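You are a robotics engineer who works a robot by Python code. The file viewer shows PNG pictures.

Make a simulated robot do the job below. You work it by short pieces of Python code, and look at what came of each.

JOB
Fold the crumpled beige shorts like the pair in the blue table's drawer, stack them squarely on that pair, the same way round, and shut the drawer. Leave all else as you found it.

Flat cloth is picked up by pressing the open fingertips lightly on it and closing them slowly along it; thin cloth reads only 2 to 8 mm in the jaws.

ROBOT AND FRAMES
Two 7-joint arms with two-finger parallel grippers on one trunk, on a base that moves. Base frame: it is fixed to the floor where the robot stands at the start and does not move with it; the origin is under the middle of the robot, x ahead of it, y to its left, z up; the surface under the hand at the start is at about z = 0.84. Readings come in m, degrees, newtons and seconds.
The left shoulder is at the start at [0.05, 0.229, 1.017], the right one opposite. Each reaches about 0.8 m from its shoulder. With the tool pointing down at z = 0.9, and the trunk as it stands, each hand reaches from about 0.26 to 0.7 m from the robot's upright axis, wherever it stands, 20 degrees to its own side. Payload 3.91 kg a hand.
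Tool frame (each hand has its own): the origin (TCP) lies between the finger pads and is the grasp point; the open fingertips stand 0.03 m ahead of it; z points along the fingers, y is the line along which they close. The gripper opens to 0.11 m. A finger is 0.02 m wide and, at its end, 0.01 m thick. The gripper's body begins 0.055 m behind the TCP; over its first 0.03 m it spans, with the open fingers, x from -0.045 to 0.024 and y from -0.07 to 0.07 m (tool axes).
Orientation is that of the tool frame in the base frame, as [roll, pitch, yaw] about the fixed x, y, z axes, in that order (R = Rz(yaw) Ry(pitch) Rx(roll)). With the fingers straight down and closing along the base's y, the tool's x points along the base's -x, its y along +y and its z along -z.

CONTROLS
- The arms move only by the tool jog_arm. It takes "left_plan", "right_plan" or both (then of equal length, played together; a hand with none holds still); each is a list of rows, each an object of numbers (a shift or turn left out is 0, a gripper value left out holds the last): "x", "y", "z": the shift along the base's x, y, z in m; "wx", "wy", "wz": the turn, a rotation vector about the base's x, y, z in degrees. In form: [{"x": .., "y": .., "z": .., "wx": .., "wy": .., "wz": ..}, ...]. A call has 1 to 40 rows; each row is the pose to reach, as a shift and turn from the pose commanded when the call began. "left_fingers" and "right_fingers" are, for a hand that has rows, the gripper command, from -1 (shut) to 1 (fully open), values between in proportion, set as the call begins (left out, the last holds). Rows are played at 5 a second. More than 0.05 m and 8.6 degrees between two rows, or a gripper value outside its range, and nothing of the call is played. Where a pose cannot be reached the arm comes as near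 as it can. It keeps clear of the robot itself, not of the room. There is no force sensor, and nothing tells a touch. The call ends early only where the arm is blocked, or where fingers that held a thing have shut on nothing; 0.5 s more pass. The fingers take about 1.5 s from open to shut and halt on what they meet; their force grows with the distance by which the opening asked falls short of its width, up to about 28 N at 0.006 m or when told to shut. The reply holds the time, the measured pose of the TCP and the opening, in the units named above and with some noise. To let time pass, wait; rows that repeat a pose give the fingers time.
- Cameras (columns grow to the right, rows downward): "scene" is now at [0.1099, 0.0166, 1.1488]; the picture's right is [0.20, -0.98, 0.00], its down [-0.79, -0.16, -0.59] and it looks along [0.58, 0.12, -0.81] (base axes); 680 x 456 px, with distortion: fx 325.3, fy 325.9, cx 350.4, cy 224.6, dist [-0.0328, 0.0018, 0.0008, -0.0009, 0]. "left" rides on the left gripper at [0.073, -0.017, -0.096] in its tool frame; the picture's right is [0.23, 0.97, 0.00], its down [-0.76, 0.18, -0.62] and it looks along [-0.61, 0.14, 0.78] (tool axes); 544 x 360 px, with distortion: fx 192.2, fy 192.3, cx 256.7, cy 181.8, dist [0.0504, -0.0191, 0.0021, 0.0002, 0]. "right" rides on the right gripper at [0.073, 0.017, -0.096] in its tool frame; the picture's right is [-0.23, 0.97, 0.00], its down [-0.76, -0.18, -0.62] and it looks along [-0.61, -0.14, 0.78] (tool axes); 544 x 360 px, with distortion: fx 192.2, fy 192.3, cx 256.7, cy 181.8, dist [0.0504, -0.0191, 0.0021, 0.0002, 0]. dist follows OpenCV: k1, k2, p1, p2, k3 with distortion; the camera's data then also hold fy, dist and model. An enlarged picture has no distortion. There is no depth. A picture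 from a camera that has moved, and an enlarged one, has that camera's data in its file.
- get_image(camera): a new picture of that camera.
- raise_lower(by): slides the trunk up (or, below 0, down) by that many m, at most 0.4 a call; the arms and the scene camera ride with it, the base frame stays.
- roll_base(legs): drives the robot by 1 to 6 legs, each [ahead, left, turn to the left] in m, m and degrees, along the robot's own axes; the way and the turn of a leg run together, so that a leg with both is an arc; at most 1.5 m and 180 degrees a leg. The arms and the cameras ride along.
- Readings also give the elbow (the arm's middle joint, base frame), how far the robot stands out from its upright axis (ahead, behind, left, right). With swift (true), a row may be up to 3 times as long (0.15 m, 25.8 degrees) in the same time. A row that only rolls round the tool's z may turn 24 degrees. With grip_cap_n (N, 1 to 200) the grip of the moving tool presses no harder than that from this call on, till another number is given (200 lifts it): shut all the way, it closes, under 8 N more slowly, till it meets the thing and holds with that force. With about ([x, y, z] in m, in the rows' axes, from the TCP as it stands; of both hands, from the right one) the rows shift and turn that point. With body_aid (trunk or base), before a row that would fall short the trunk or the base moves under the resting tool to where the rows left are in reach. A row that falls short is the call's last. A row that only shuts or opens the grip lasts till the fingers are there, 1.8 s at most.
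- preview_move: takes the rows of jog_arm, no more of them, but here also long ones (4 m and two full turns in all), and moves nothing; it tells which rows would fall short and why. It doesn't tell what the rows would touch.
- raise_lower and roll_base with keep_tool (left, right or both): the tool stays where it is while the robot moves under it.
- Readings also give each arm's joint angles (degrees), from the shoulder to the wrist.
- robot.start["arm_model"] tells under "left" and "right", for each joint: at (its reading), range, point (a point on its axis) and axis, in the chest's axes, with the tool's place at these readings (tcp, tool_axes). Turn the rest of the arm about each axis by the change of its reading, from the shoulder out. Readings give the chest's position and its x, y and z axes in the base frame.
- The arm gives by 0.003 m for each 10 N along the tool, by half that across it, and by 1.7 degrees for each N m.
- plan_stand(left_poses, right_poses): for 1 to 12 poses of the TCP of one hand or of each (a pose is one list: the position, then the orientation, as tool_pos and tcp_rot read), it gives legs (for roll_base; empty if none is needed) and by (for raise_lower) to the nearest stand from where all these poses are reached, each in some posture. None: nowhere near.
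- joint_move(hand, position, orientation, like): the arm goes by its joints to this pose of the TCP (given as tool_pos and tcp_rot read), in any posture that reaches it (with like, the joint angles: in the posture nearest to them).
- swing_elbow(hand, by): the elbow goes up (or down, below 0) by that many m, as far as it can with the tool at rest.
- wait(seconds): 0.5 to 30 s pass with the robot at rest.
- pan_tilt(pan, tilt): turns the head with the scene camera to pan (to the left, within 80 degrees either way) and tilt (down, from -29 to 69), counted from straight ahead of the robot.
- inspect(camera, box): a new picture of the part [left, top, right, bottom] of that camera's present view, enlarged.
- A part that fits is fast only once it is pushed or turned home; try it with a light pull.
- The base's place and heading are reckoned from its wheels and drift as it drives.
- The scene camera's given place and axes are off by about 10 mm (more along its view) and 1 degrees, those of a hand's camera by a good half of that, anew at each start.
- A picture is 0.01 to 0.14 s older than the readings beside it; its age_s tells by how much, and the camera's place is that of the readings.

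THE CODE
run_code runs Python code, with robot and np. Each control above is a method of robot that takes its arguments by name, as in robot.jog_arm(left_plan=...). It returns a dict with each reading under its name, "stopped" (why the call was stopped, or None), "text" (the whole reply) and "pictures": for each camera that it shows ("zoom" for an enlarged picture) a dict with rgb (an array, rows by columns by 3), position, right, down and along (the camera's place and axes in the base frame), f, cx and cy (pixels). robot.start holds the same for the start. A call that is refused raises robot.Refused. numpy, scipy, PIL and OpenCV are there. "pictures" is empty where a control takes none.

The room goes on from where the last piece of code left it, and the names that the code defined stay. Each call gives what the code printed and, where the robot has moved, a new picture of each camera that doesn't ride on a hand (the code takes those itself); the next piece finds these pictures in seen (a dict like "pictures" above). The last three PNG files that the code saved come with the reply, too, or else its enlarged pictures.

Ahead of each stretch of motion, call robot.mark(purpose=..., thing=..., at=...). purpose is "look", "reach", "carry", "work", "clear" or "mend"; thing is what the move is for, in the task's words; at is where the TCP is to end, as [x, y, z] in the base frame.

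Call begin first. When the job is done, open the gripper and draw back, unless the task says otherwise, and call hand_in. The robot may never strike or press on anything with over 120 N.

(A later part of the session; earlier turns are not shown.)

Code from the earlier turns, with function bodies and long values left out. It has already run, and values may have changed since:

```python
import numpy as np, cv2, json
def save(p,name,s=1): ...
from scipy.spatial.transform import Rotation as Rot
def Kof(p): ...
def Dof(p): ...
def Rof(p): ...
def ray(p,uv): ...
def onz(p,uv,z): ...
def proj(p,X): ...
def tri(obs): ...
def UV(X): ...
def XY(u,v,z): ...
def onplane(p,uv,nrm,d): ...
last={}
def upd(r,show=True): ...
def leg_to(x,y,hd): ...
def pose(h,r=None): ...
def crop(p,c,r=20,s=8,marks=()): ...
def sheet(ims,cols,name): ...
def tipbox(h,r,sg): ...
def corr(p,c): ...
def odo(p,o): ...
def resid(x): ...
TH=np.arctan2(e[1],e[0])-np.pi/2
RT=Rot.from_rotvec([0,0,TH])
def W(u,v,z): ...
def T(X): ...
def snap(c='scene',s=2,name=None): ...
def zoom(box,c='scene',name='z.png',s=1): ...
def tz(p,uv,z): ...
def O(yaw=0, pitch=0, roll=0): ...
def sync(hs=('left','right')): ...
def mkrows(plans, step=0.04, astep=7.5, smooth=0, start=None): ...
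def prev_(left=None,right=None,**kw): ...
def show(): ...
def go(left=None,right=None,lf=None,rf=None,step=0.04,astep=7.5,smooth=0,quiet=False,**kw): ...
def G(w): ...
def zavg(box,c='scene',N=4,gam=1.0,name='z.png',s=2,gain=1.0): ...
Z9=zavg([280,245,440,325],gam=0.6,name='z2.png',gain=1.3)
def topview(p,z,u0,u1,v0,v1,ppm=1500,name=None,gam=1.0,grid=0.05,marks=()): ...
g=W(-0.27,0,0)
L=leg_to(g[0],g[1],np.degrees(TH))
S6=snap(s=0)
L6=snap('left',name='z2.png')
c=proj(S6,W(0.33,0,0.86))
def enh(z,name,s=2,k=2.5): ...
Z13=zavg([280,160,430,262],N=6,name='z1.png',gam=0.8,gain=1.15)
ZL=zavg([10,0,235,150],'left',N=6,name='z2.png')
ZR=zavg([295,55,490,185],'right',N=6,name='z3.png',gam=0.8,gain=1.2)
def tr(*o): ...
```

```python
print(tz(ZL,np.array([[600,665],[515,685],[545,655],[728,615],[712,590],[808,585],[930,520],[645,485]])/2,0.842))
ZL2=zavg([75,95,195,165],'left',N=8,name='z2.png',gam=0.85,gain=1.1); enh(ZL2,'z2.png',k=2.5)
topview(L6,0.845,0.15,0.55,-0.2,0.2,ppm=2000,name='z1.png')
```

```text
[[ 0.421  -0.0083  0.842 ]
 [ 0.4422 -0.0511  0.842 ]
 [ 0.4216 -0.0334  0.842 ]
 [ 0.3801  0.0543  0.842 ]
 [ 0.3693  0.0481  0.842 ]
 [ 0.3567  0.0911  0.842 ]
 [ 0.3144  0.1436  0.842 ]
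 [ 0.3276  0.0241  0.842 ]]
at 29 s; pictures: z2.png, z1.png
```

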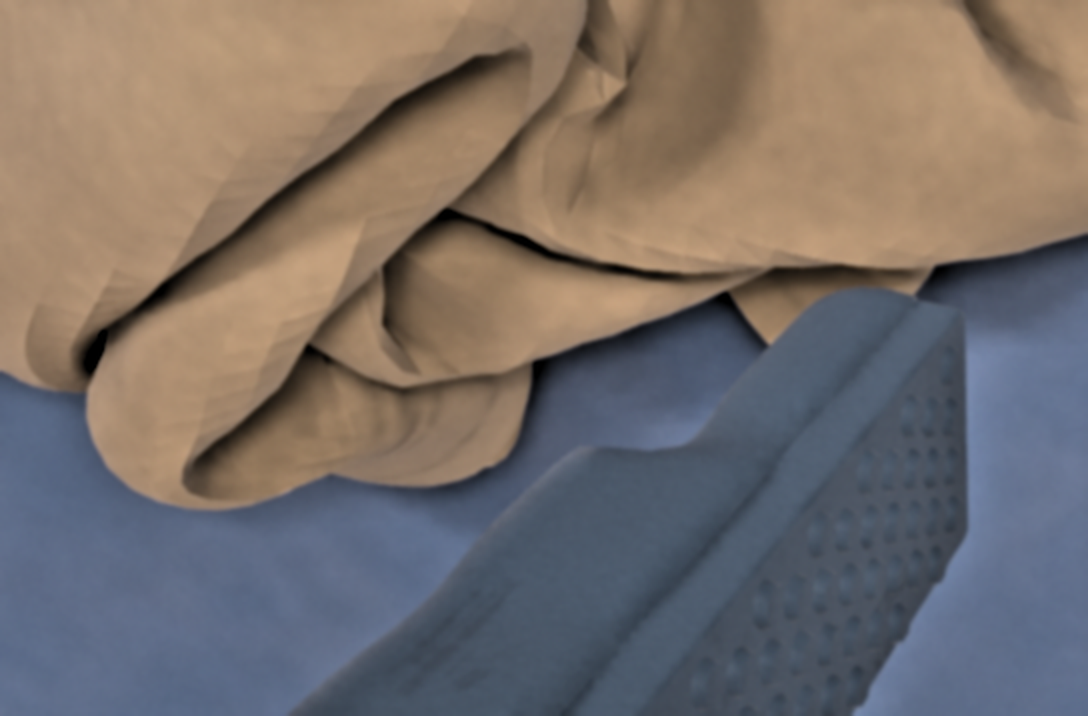

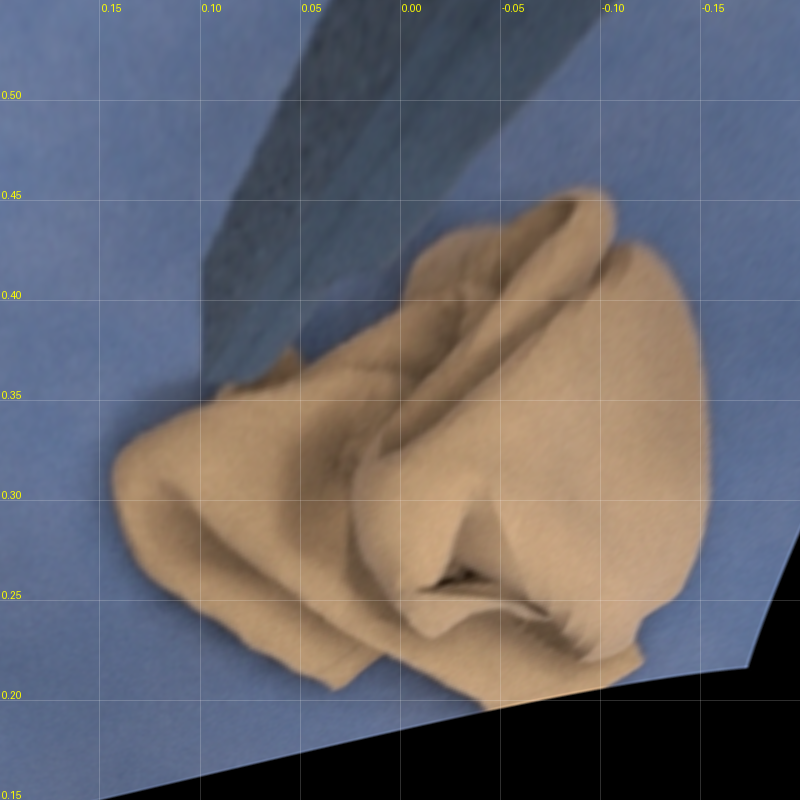

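```python
ZT=0.8365
def OT(yaw,lean=0): return O(yaw)*Rot.from_euler('y',-lean,degrees=True)
pR=W(0.250+0.012*.83,-0.128+0.012*.56,ZT+0.03)
pL=W(0.213+0.012*.88,0.021+0.012*.47,ZT+0.03)
up=np.array([0,0,1.])
for yw,yf in((124,90),(-56,-90)):
    print('right',yw)
    prev_(right=[(pR+0.05*up,O(yw)),(pR,O(yw)),(W(0.22,-0.29,1.1),O(yf)),(W(0.25,-0.29,1.38),O(yf,50)),(W(0.40,-0.29,1.33),O(yf,60)),(W(0.03,-0.29,0.88),O(yf,0))],step=0.08,astep=15)
for yw,yf in((-62,-90),(118,90)):
    print('left',yw)
    prev_(left=[(pL+0.05*up,O(yw)),(pL,O(yw)),(W(0.22,0.29,1.1),O(yf)),(W(0.25,0.29,1.38),O(yf,50)),(W(0.40,0.29,1.33),O(yf,60)),(W(0.03,0.29,0.88),O(yf,0))],step=0.08,astep=15)
```

```text
right 124
28 right hand would fall short: row 4, 5, 6, 7, 8, 9, 10, 11, 12, 13, 14, 15, 16, 17, 18, 19, 20, 21, 22, 23, 24, 25, 26, 27, 28 (row 4: joint 7 at its end (1 is at the shoulder); short by 0.014 m and 7.0 degrees; another posture of the arm reaches the last pose; with body_aid the robot looks for a place from which the rows are in reach)
right -56
23 every row is in reach
left -62
25 every row is in reach
left 118
28 every row is in reach
at 29 s; pictures: scene
```

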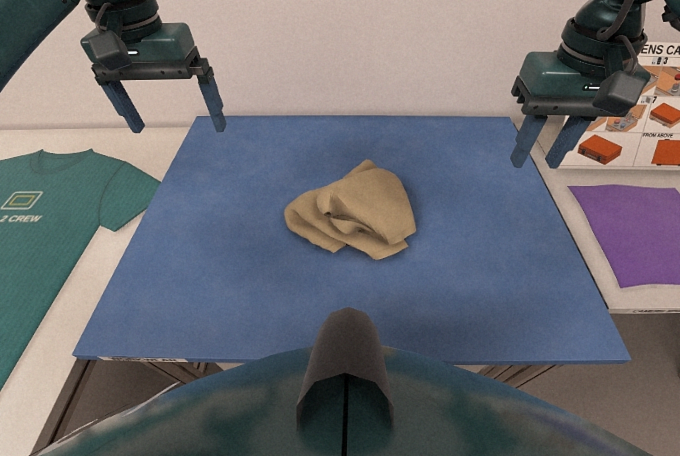

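```python
robot.mark(purpose="reach",thing="crumpled beige shorts (hem corner)",at=pR.tolist())
go(right=[(pR+0.045*up,O(-56))],rf=G(0.06))
def fing(h,p=None,R=None,w=None):
    if p is None: p,R=pose(h)
    w=(w if w is not None else last[h+'_width'])/2
    return [T(p+R.apply([[a,s*b,.03] for a,b in((-.01,w),(.01,w),(.01,w+.01),(-.01,w+.01),(-.01,w))])) for s in(1,-1)]
R7=snap('right',name='z1.png')
topview(R7,0.845,0.17,0.35,-0.22,-0.02,ppm=4000,name='z2.png',marks=fing('right'),grid=0.02,gam=0.8)
```

```text
t 31.3 stopped None chest z 1.2559
  left [0.2395 0.2428 1.1432] err [-0.0001 -0.      0.0002] 0.0 w 0.11 q [77.3, 40.7, -56.5, 88.1, 78.4, -114.6, 42.4] el [0.0228 0.412  1.213 ]
  right [ 0.2596 -0.1214  0.9116] err [-0.0003 -0.0001  0.0001] 0.3 w 0.0598 q [74.8, 22.3, -94.4, 71.8, -100.7, 76.2, -72.5] el [ 0.062 -0.335  1.177]
at 31 s; pictures: scene, z1.png, z2.png
```

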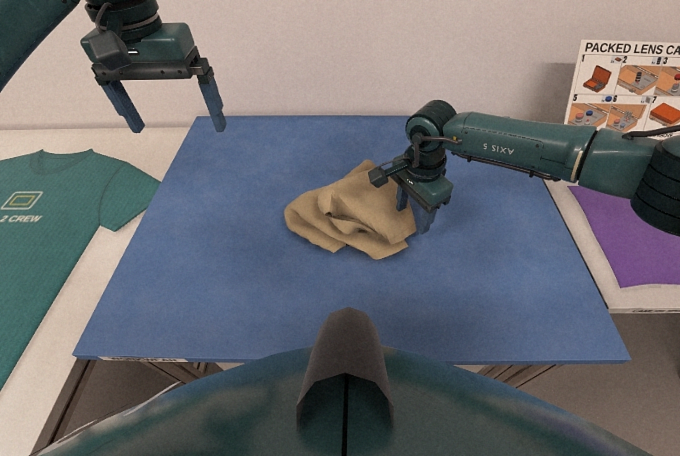

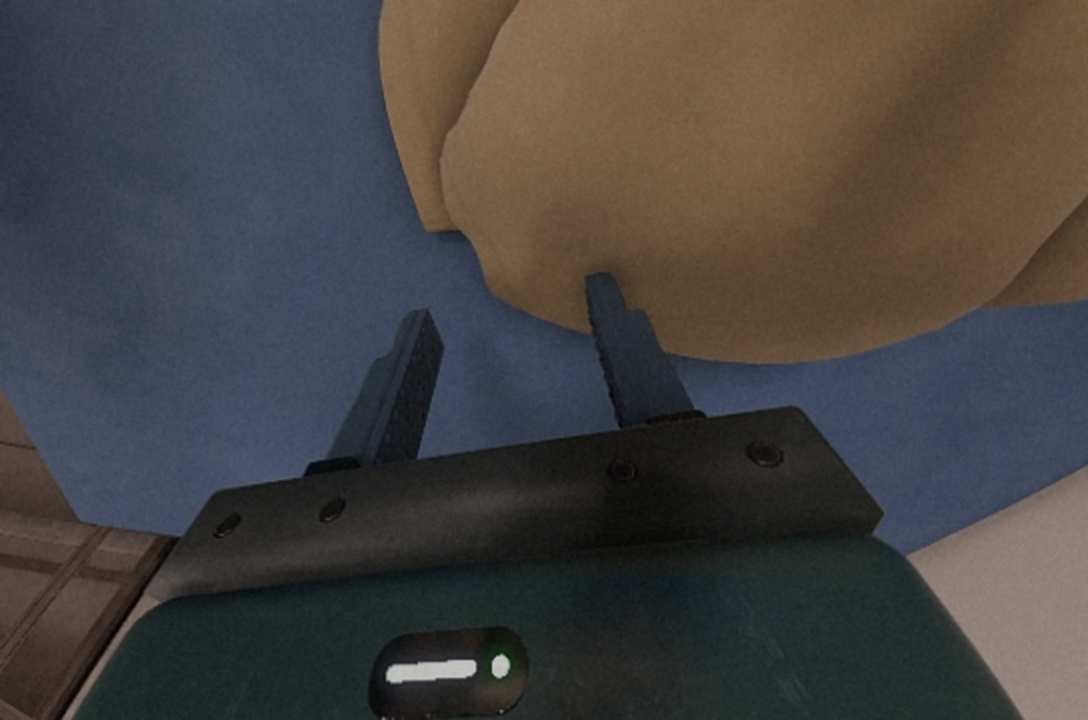

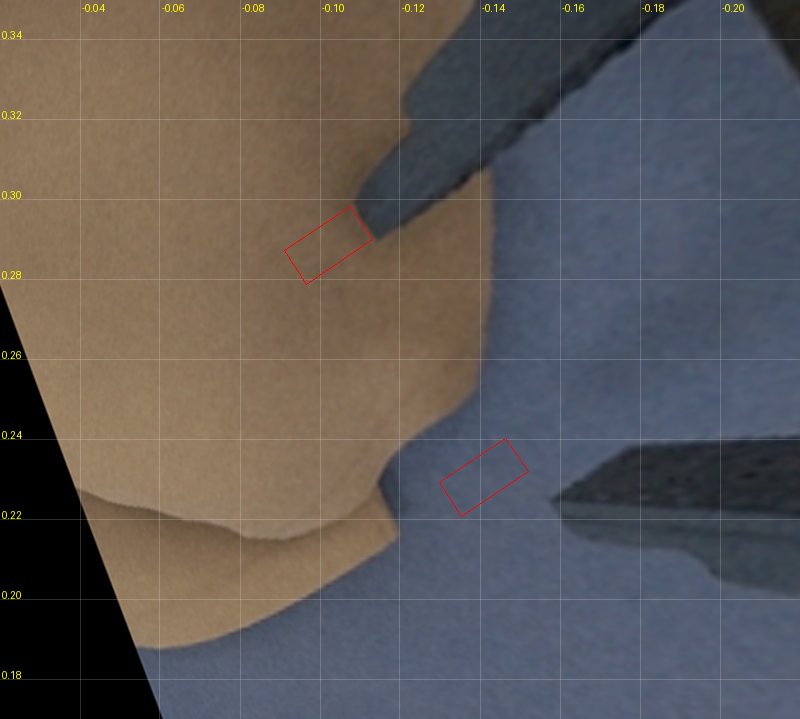

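```python
pR=pR+RT.apply([0.005*.56-0.004*.83,-0.005*.83-0.004*.56,0])
go(right=[(pR+0.012*up,None,2),(pR+0.000*up,None,2)])
R8=snap('right',name='z1.png')
```

```text
t 32.6 stopped None chest z 1.2563
  left [0.2379 0.2427 1.1439] err [-0.0017 -0.0001  0.0009] 0.1 w 0.11 q [77.2, 40.8, -56.5, 88.1, 78.4, -114.6, 42.4] el [0.0228 0.412  1.213 ]
  right [ 0.2602 -0.127   0.8754] err [0.0008 0.0007 0.0089] 1.4 w 0.0594 q [71.1, 21.8, -95.3, 68.5, -102.7, 71.1, -74.6] el [ 0.0569 -0.3329  1.1589]
at 33 s; pictures: scene, z1.png
```

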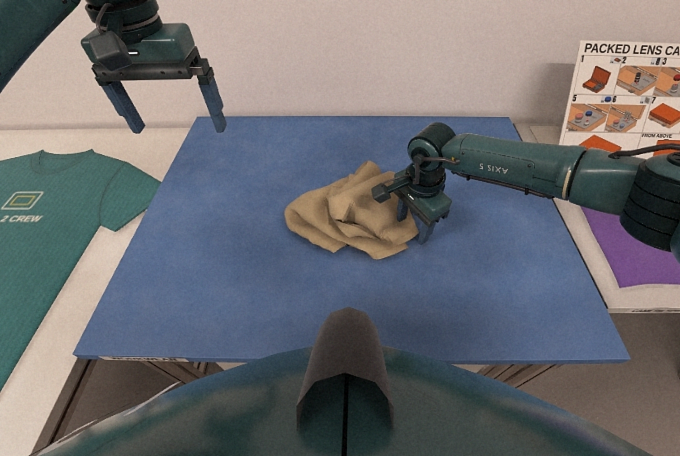

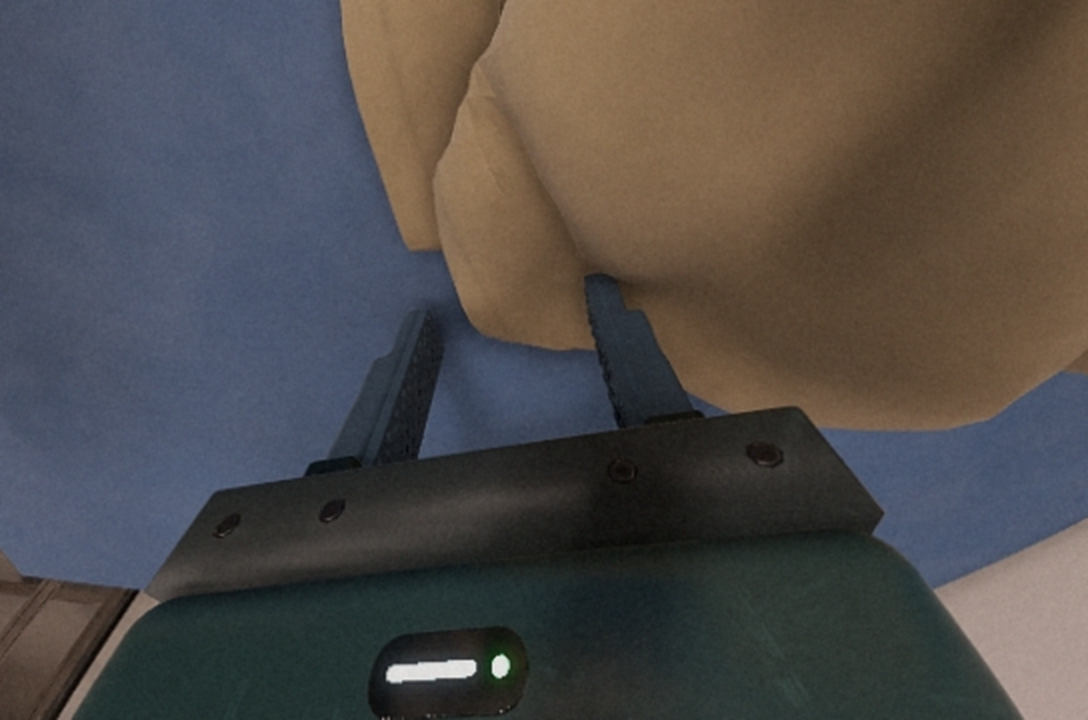

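```python
go(right=[(pR+0.0055*up,None,1)],quiet=True)
go(right=[(pR+0.0055*up,None,1)],rf=-1,grip_cap_n=7)
R9=snap('right',name='z1.png')
```

```text
t 36.8 stopped None chest z 1.2559
  left [0.2395 0.243  1.1431] err [-0.0001  0.0002  0.0001] 0.0 w 0.11 q [77.3, 40.7, -56.5, 88.1, 78.4, -114.6, 42.4] el [0.0228 0.4121 1.2131]
  right [ 0.26   -0.1277  0.8735] err [ 0.0005 -0.      0.0015] 0.3 w 0.0121 q [71.2, 21.4, -95.4, 67.8, -102.1, 72.0, -74.9] el [ 0.0581 -0.3301  1.1589]
at 37 s; pictures: scene, z1.png
```

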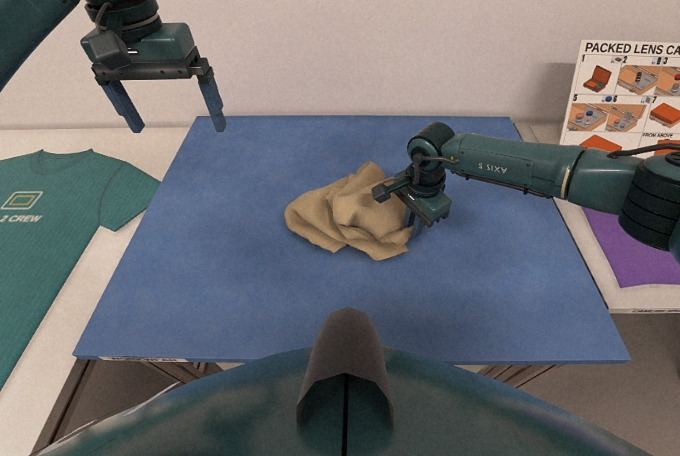

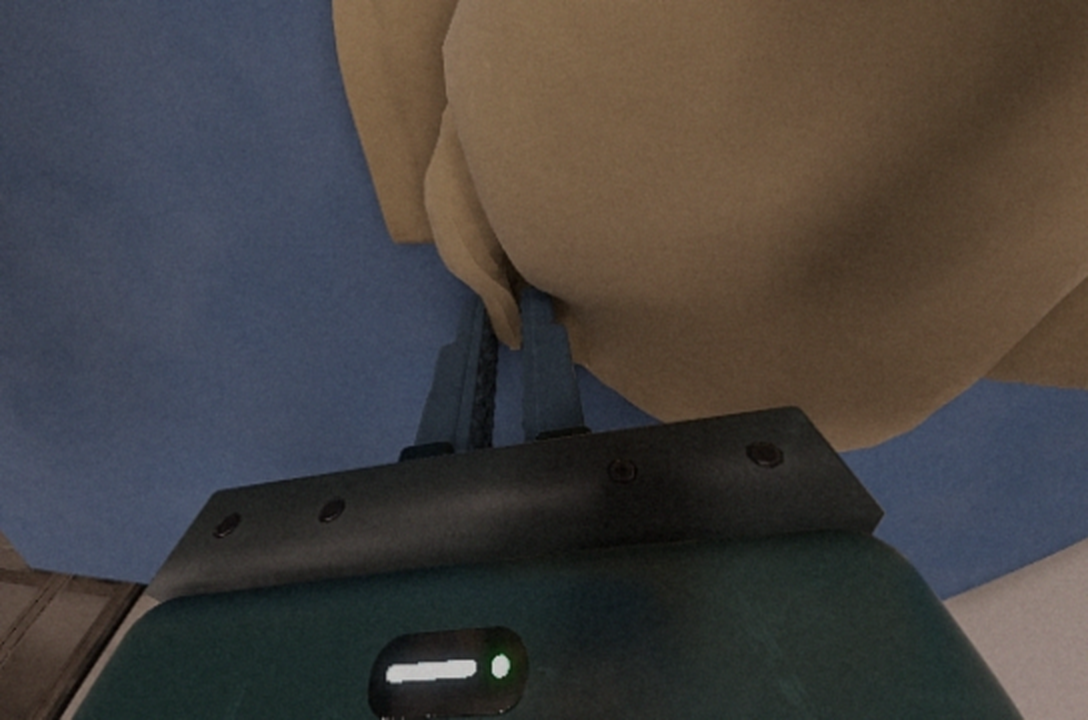

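```python
robot.mark(purpose="work",thing="crumpled beige shorts",at=W(0.22,-0.2,1.02).tolist())
go(right=[(pR+0.007*up,None,1)],rf=-1,grip_cap_n=200)
go(right=[(pR+0.05*up,None,2),(W(0.23,-0.20,1.03),O(-85))],step=0.03,smooth=1)
S7=snap(s=0); L7=snap('left',name='z2.png'); R7=snap('right',name='z3.png')
Z14=zavg([270,120,490,268],name='z1.png',gam=0.8,gain=1.15)
```

```text
t 37.5 stopped None chest z 1.2559
  left [0.2394 0.243  1.1431] err [-0.0002  0.0002  0.0001] 0.0 w 0.11 q [77.3, 40.7, -56.5, 88.1, 78.4, -114.6, 42.4] el [0.0228 0.4121 1.2131]
  right [ 0.2599 -0.1274  0.875 ] err [0.0005 0.0003 0.0015] 0.3 w 0.0044 q [71.4, 21.4, -95.5, 68.1, -102.3, 72.2, -74.6] el [ 0.0582 -0.3301  1.1601]
t 39.4 stopped None chest z 1.258
  left [0.2396 0.243  1.143 ] err [0.0001 0.0001 0.    ] 0.0 w 0.11 q [77.1, 40.8, -56.6, 88.2, 78.3, -114.4, 42.4] el [0.0229 0.4122 1.2139]
  right [ 0.2295 -0.1998  1.0306] err [-0.0005  0.0002  0.0006] 0.3 w 0.0035 q [85.0, 40.4, -89.6, 91.9, -94.2, 87.3, -43.8] el [ 0.0262 -0.4214  1.2359]
at 40 s; pictures: scene, z2.png, z3.png, z1.png
```

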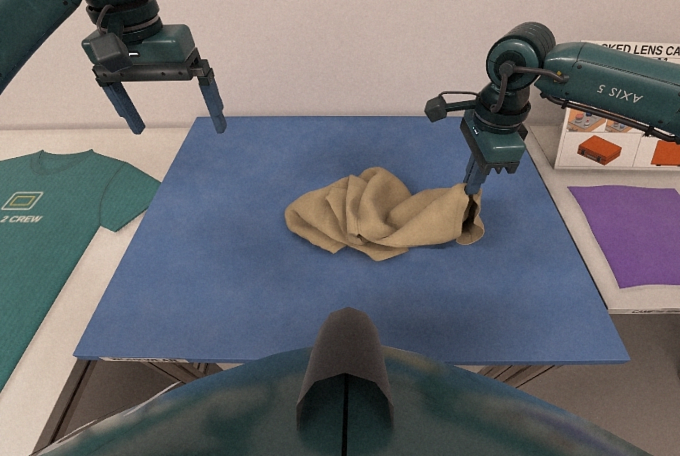

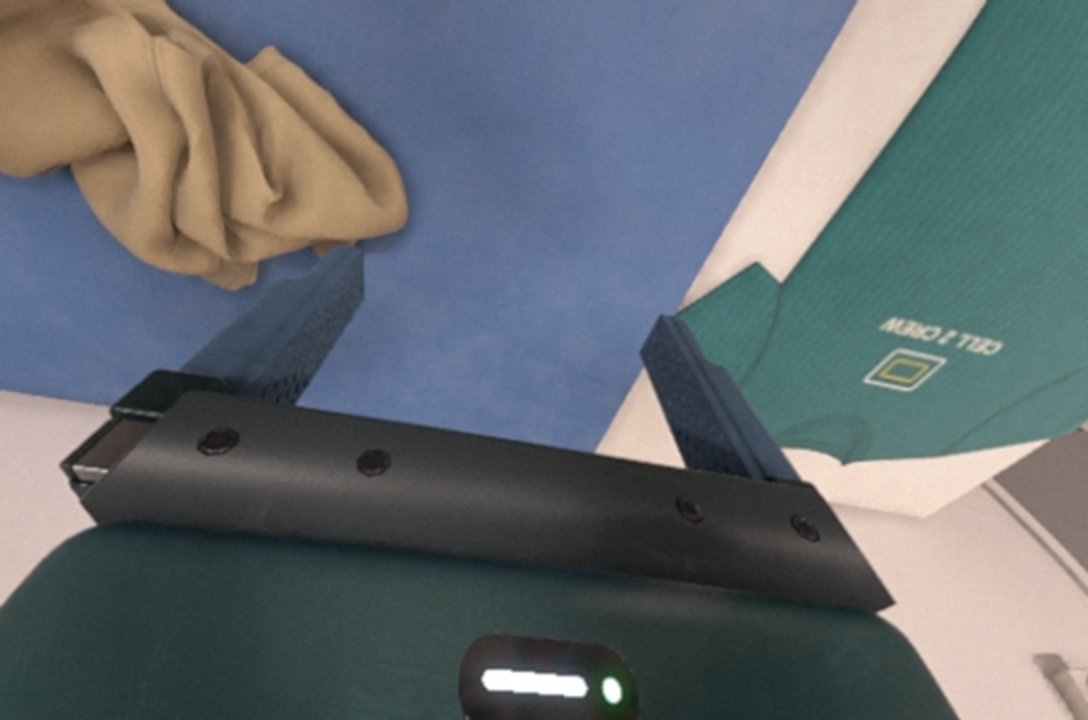

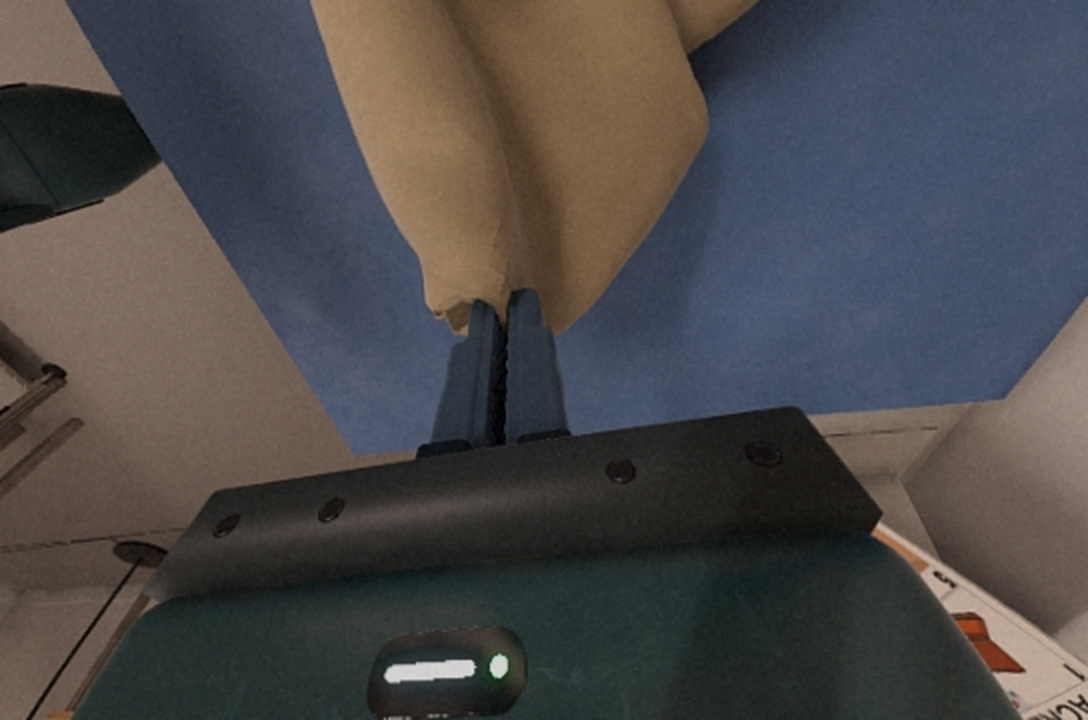

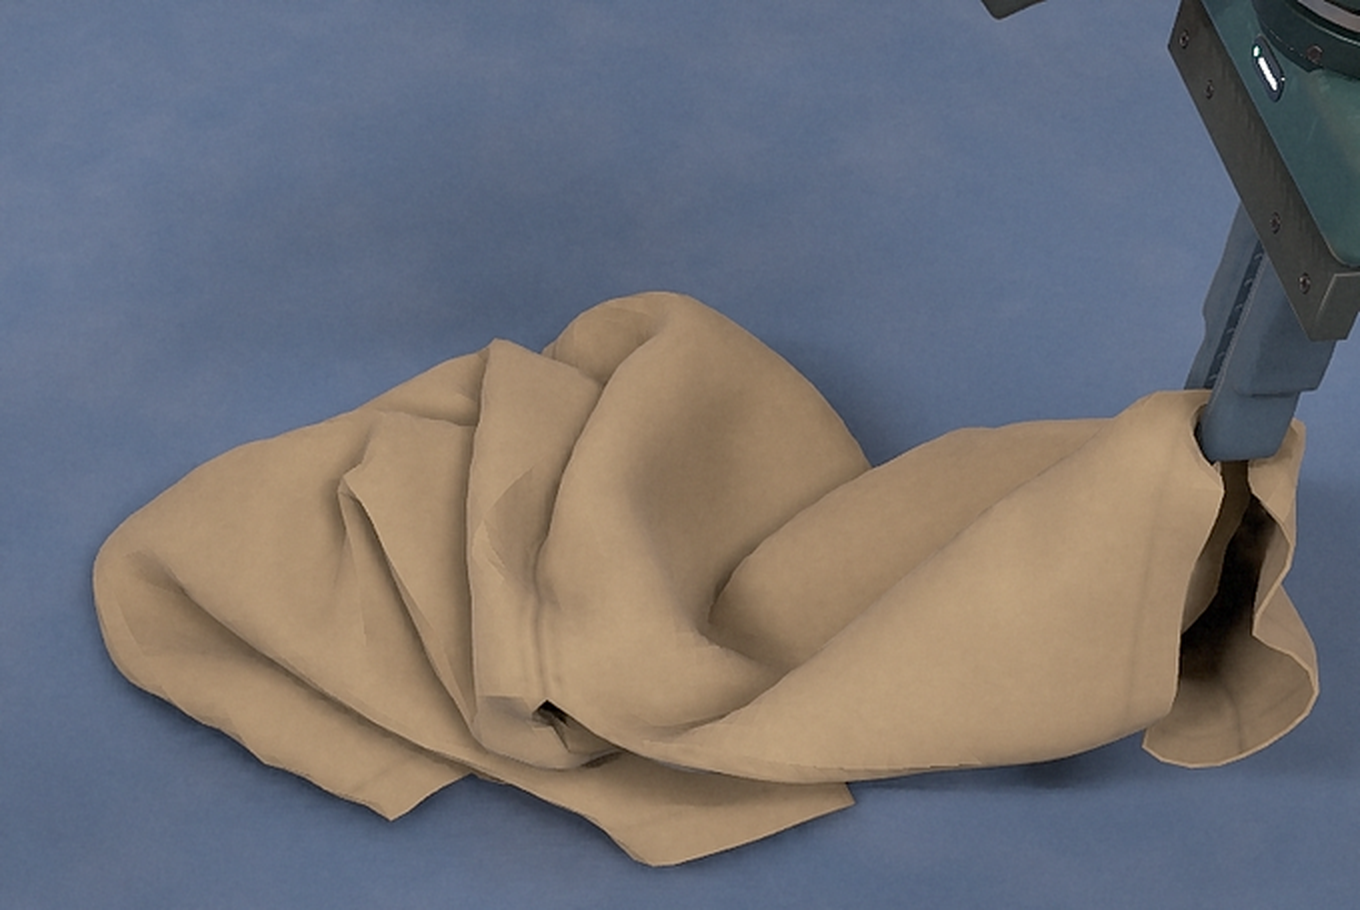

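```python
Z15=zavg([300,185,420,265],N=6,name='z1.png',gam=0.8,gain=1.15); enh(Z15,'z1.png',k=2)
Z16=zavg([400,170,515,255],N=6,name='z2.png',gam=0.8,gain=1.15); enh(Z16,'z2.png',k=2)
ZL=zavg([0,0,225,150],'left',N=6,name='z3.png'); enh(ZL,'z3.png',k=2)
```

```text
at 40 s; pictures: z1.png, z2.png, z3.png
```

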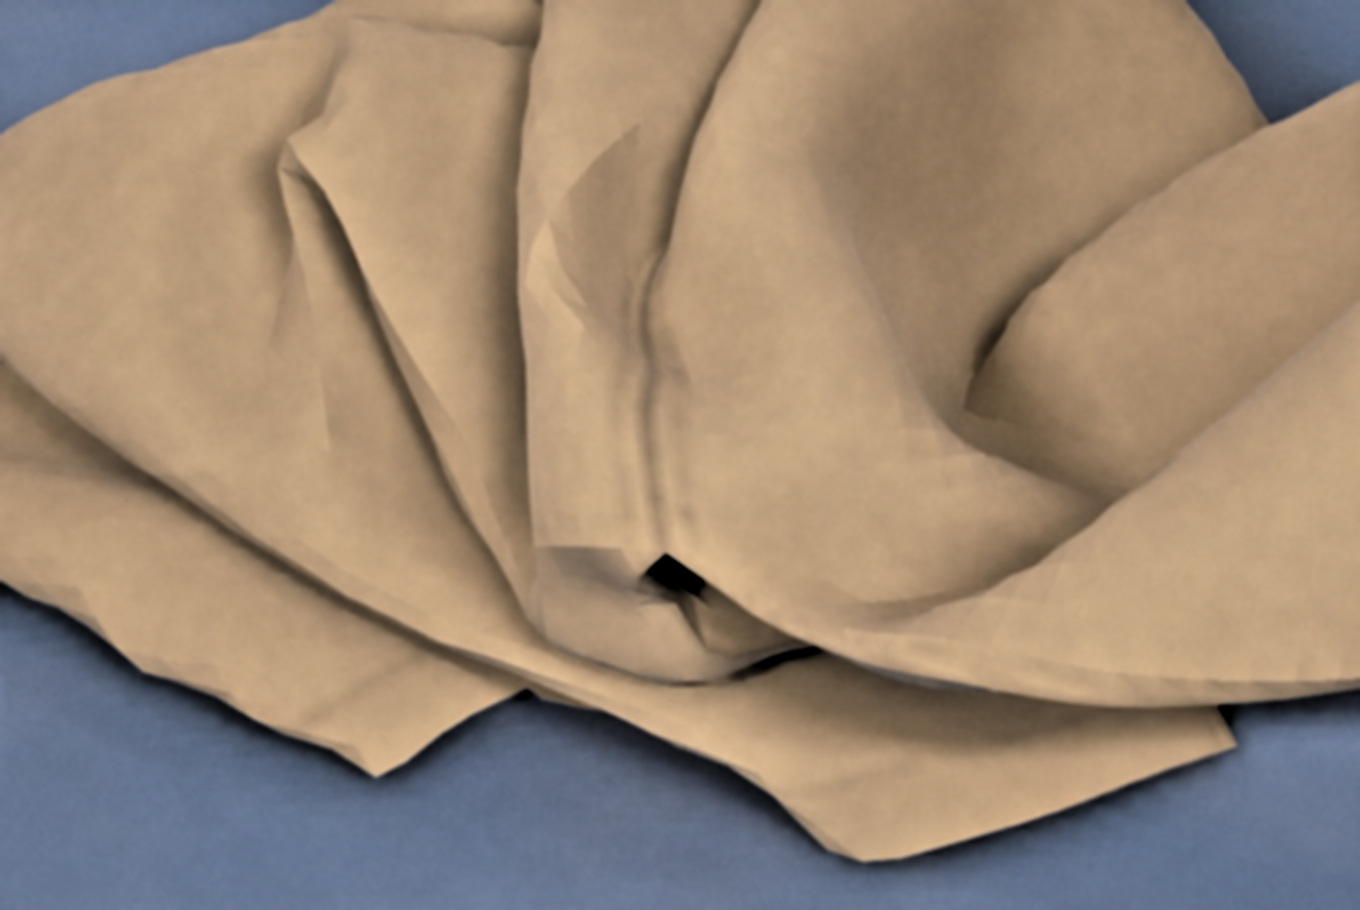

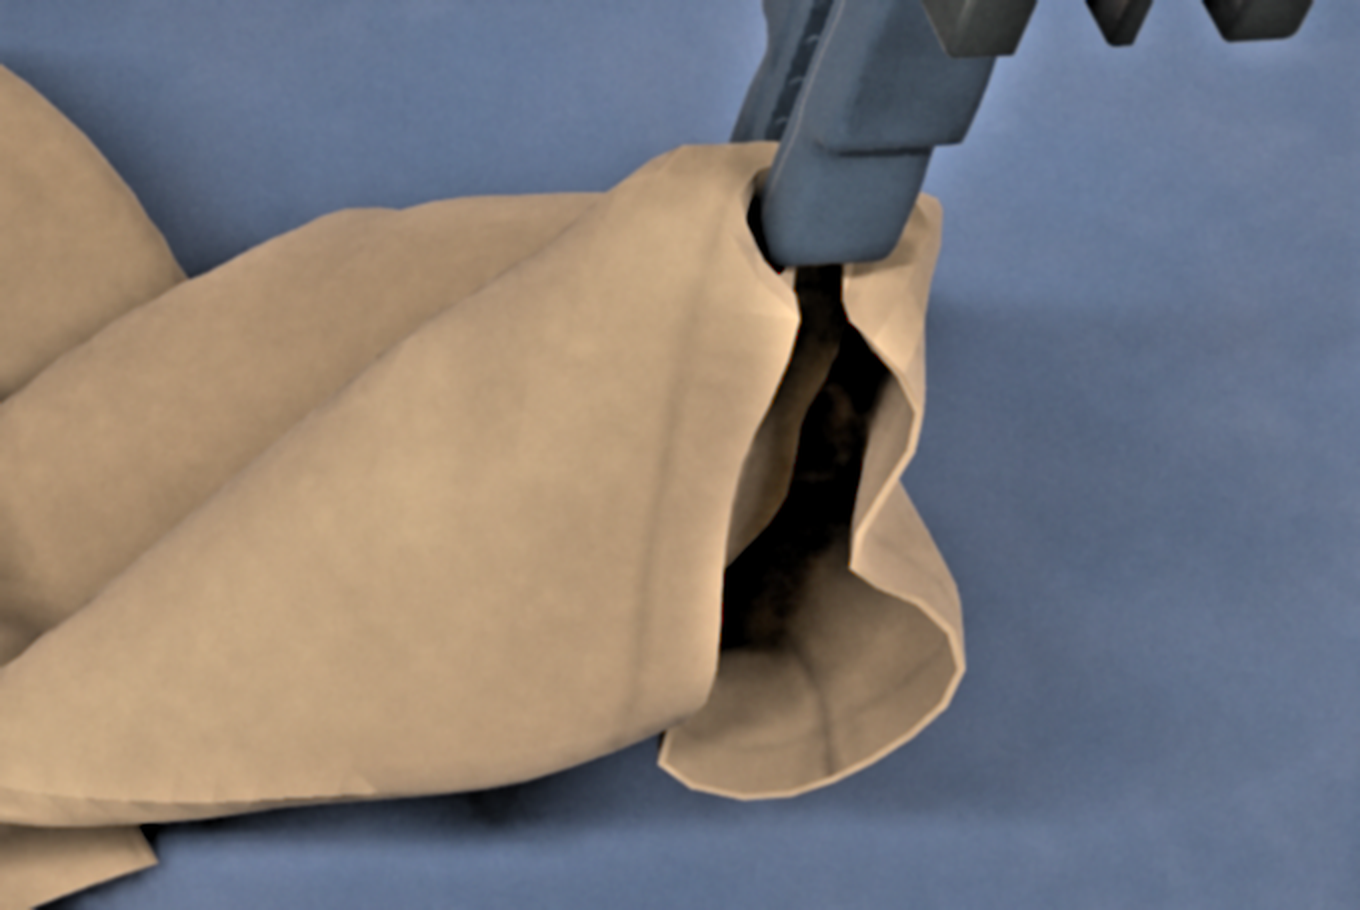

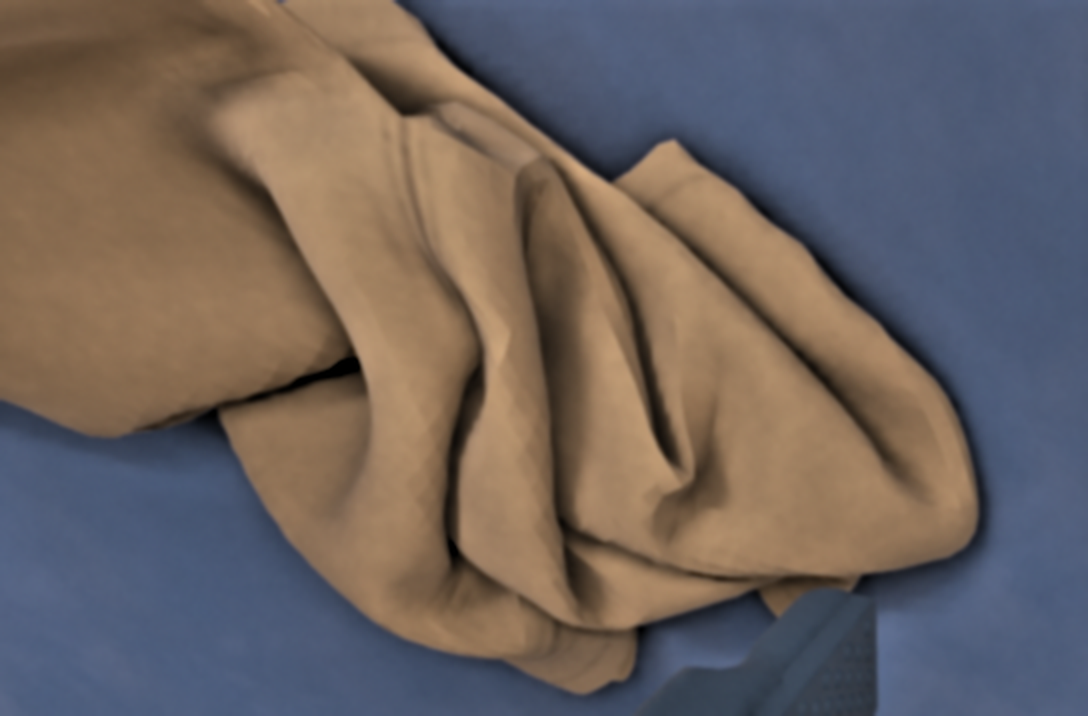

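```python
pL=W(0.222,0.037,ZT+0.03)
robot.mark(purpose="reach",thing="crumpled beige shorts (other hem corner)",at=pL.tolist())
go(left=[(pL+0.11*up+RT.apply([0,0.05,0]),O(-28)),(pL+0.04*up,O(-32))],lf=G(0.055),smooth=1)
L8=snap('left',name='z1.png')
topview(L8,0.843,0.15,0.32,-0.06,0.14,ppm=4000,name='z2.png',marks=fing('left'),grid=0.02,gam=0.8)
```

```text
t 42.3 stopped None chest z 1.2582
  left [0.2221 0.0372 0.9064] err [ 0.0001  0.0002 -0.0001] 0.2 w 0.0554 q [64.8, 15.5, -82.0, 75.7, 66.5, -84.8, 27.6] el [0.0566 0.286  1.131 ]
  right [ 0.2297 -0.1993  1.0301] err [-0.0003  0.0007  0.0001] 0.4 w 0.0035 q [84.9, 40.3, -89.6, 91.8, -94.2, 87.2, -43.9] el [ 0.0274 -0.4208  1.236 ]
at 42 s; pictures: scene, z1.png, z2.png
```

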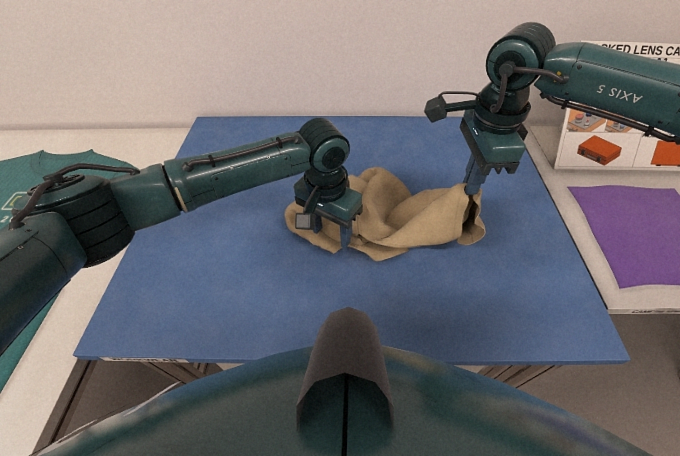

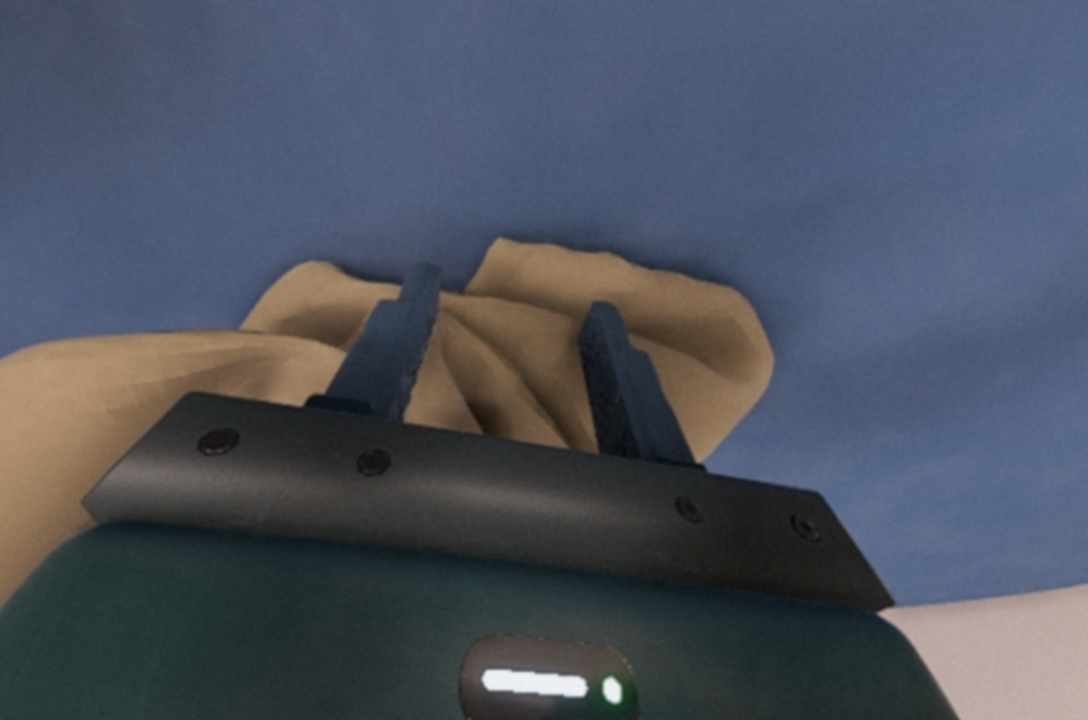

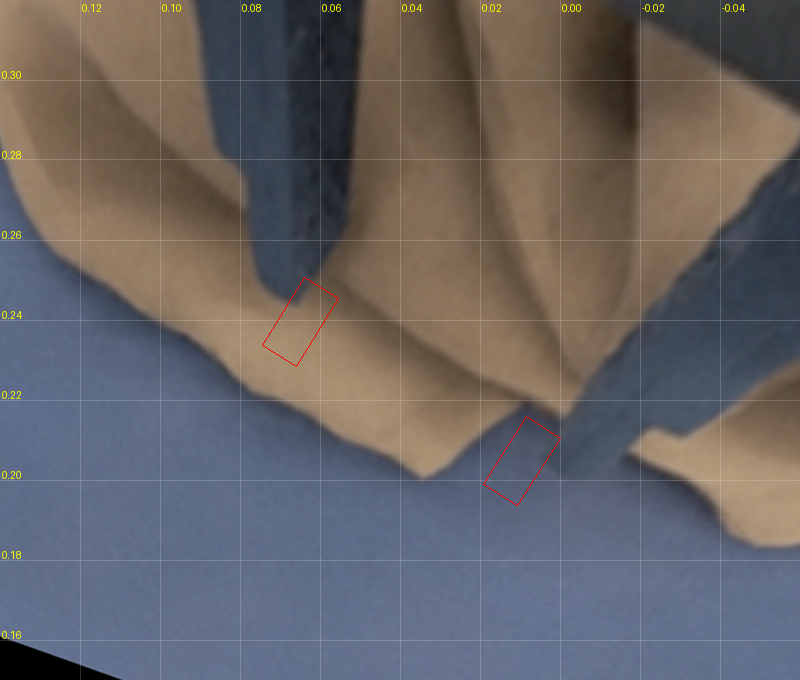

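```python
pL=pL+RT.apply([-0.007*.85,0.007*.53,0])
go(left=[(pL+0.016*up,None,2),(pL+0.004*up,None,2)])
L8=snap('left',name='z1.png')
```

```text
t 43.4 stopped None chest z 1.2582
  left [0.2161 0.0411 0.8713] err [0.     0.0004 0.0008] 0.3 w 0.0554 q [61.5, 15.4, -83.3, 73.7, 64.1, -81.2, 26.7] el [0.0493 0.2855 1.1149]
  right [ 0.2297 -0.1995  1.0301] err [-0.0003  0.0005  0.0001] 0.4 w 0.0035 q [84.9, 40.3, -89.6, 91.8, -94.2, 87.2, -43.9] el [ 0.0274 -0.4208  1.236 ]
at 43 s; pictures: scene, z1.png
```

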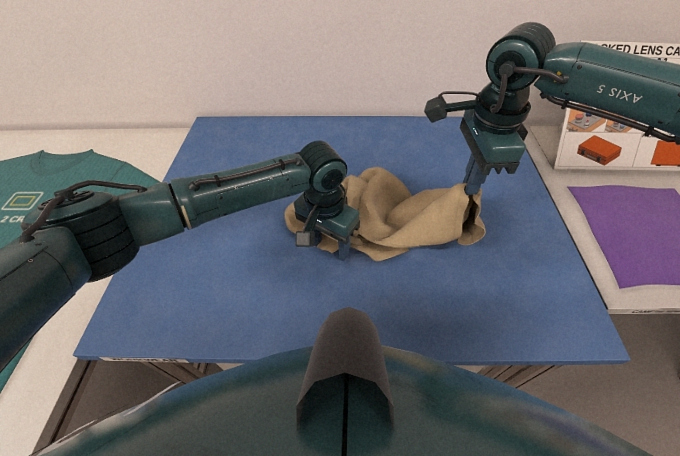

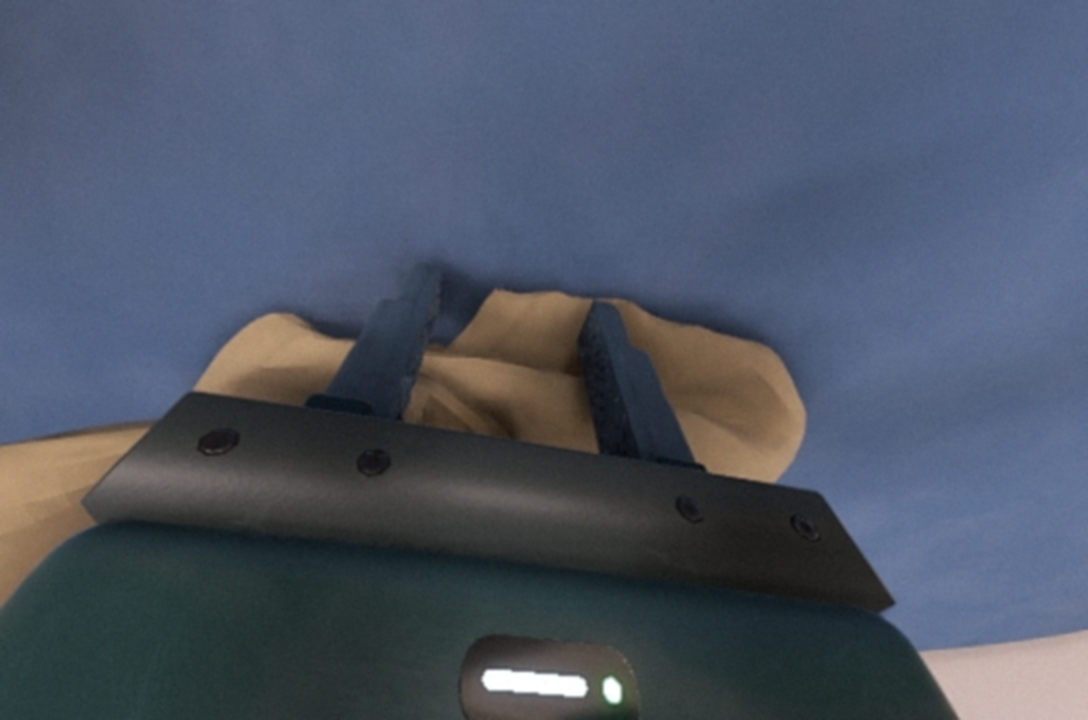

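```python
go(left=[(pL+0.002*up,None,1)],lf=-1,grip_cap_n=7)
L8=snap('left',name='z1.png')
```

```text
t 44.6 stopped None chest z 1.2582
  left [0.2162 0.0413 0.8694] err [0.0001 0.0006 0.0009] 0.3 w 0.0422 q [61.4, 15.2, -83.5, 73.7, 63.5, -81.1, 27.1] el [0.0483 0.2849 1.1141]
  right [ 0.2296 -0.1994  1.0301] err [-0.0004  0.0006  0.0001] 0.4 w 0.0035 q [84.9, 40.3, -89.6, 91.8, -94.2, 87.2, -43.9] el [ 0.0274 -0.4208  1.236 ]
at 45 s; pictures: scene, z1.png
```

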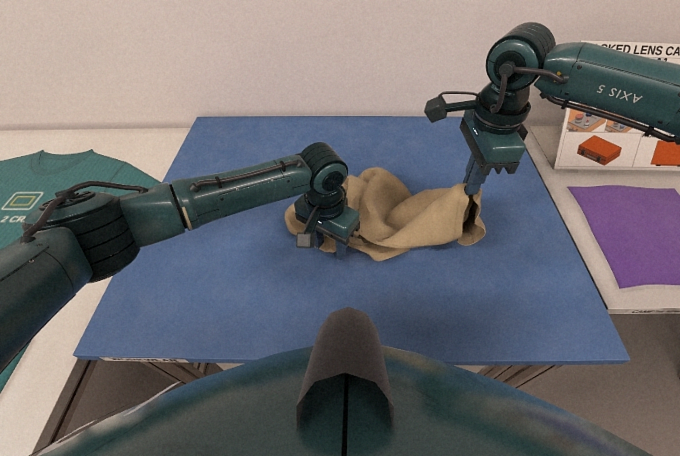

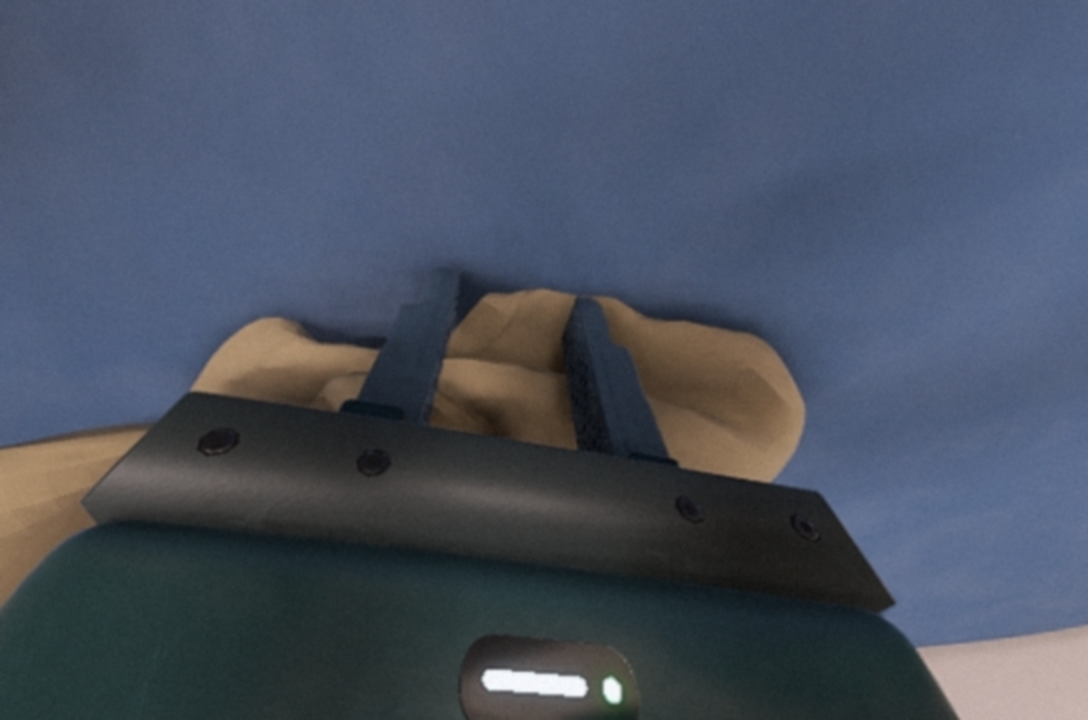

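```python
go(left=[(pL+0.002*up,None,1)],lf=-1,grip_cap_n=7)
L8=snap('left',name='z1.png')
go(left=[(pL+0.002*up,None,1)],lf=-1,grip_cap_n=200)
L8=snap('left',name='z2.png')
```

```text
t 45.3 stopped None chest z 1.2582
  left [0.216  0.041  0.8695] err [-0.0001  0.0003  0.001 ] 0.3 w 0.031 q [61.3, 15.2, -83.5, 73.8, 63.5, -81.2, 27.3] el [0.0483 0.2849 1.1141]
  right [ 0.2294 -0.1995  1.0299] err [-0.0006  0.0005 -0.0001] 0.4 w 0.0035 q [84.9, 40.3, -89.6, 91.8, -94.2, 87.2, -43.9] el [ 0.0274 -0.4208  1.236 ]
t 46.0 stopped None chest z 1.2582
  left [0.2161 0.041  0.8695] err [0.0001 0.0003 0.001 ] 0.3 w 0.0064 q [61.3, 15.3, -83.4, 73.8, 63.4, -81.1, 27.4] el [0.0483 0.2849 1.1141]
  right [ 0.2294 -0.1995  1.03  ] err [-0.0006  0.0005  0.    ] 0.4 w 0.0035 q [84.9, 40.3, -89.6, 91.8, -94.2, 87.2, -43.9] el [ 0.0274 -0.4208  1.236 ]
at 46 s; pictures: scene, z1.png, z2.png
```

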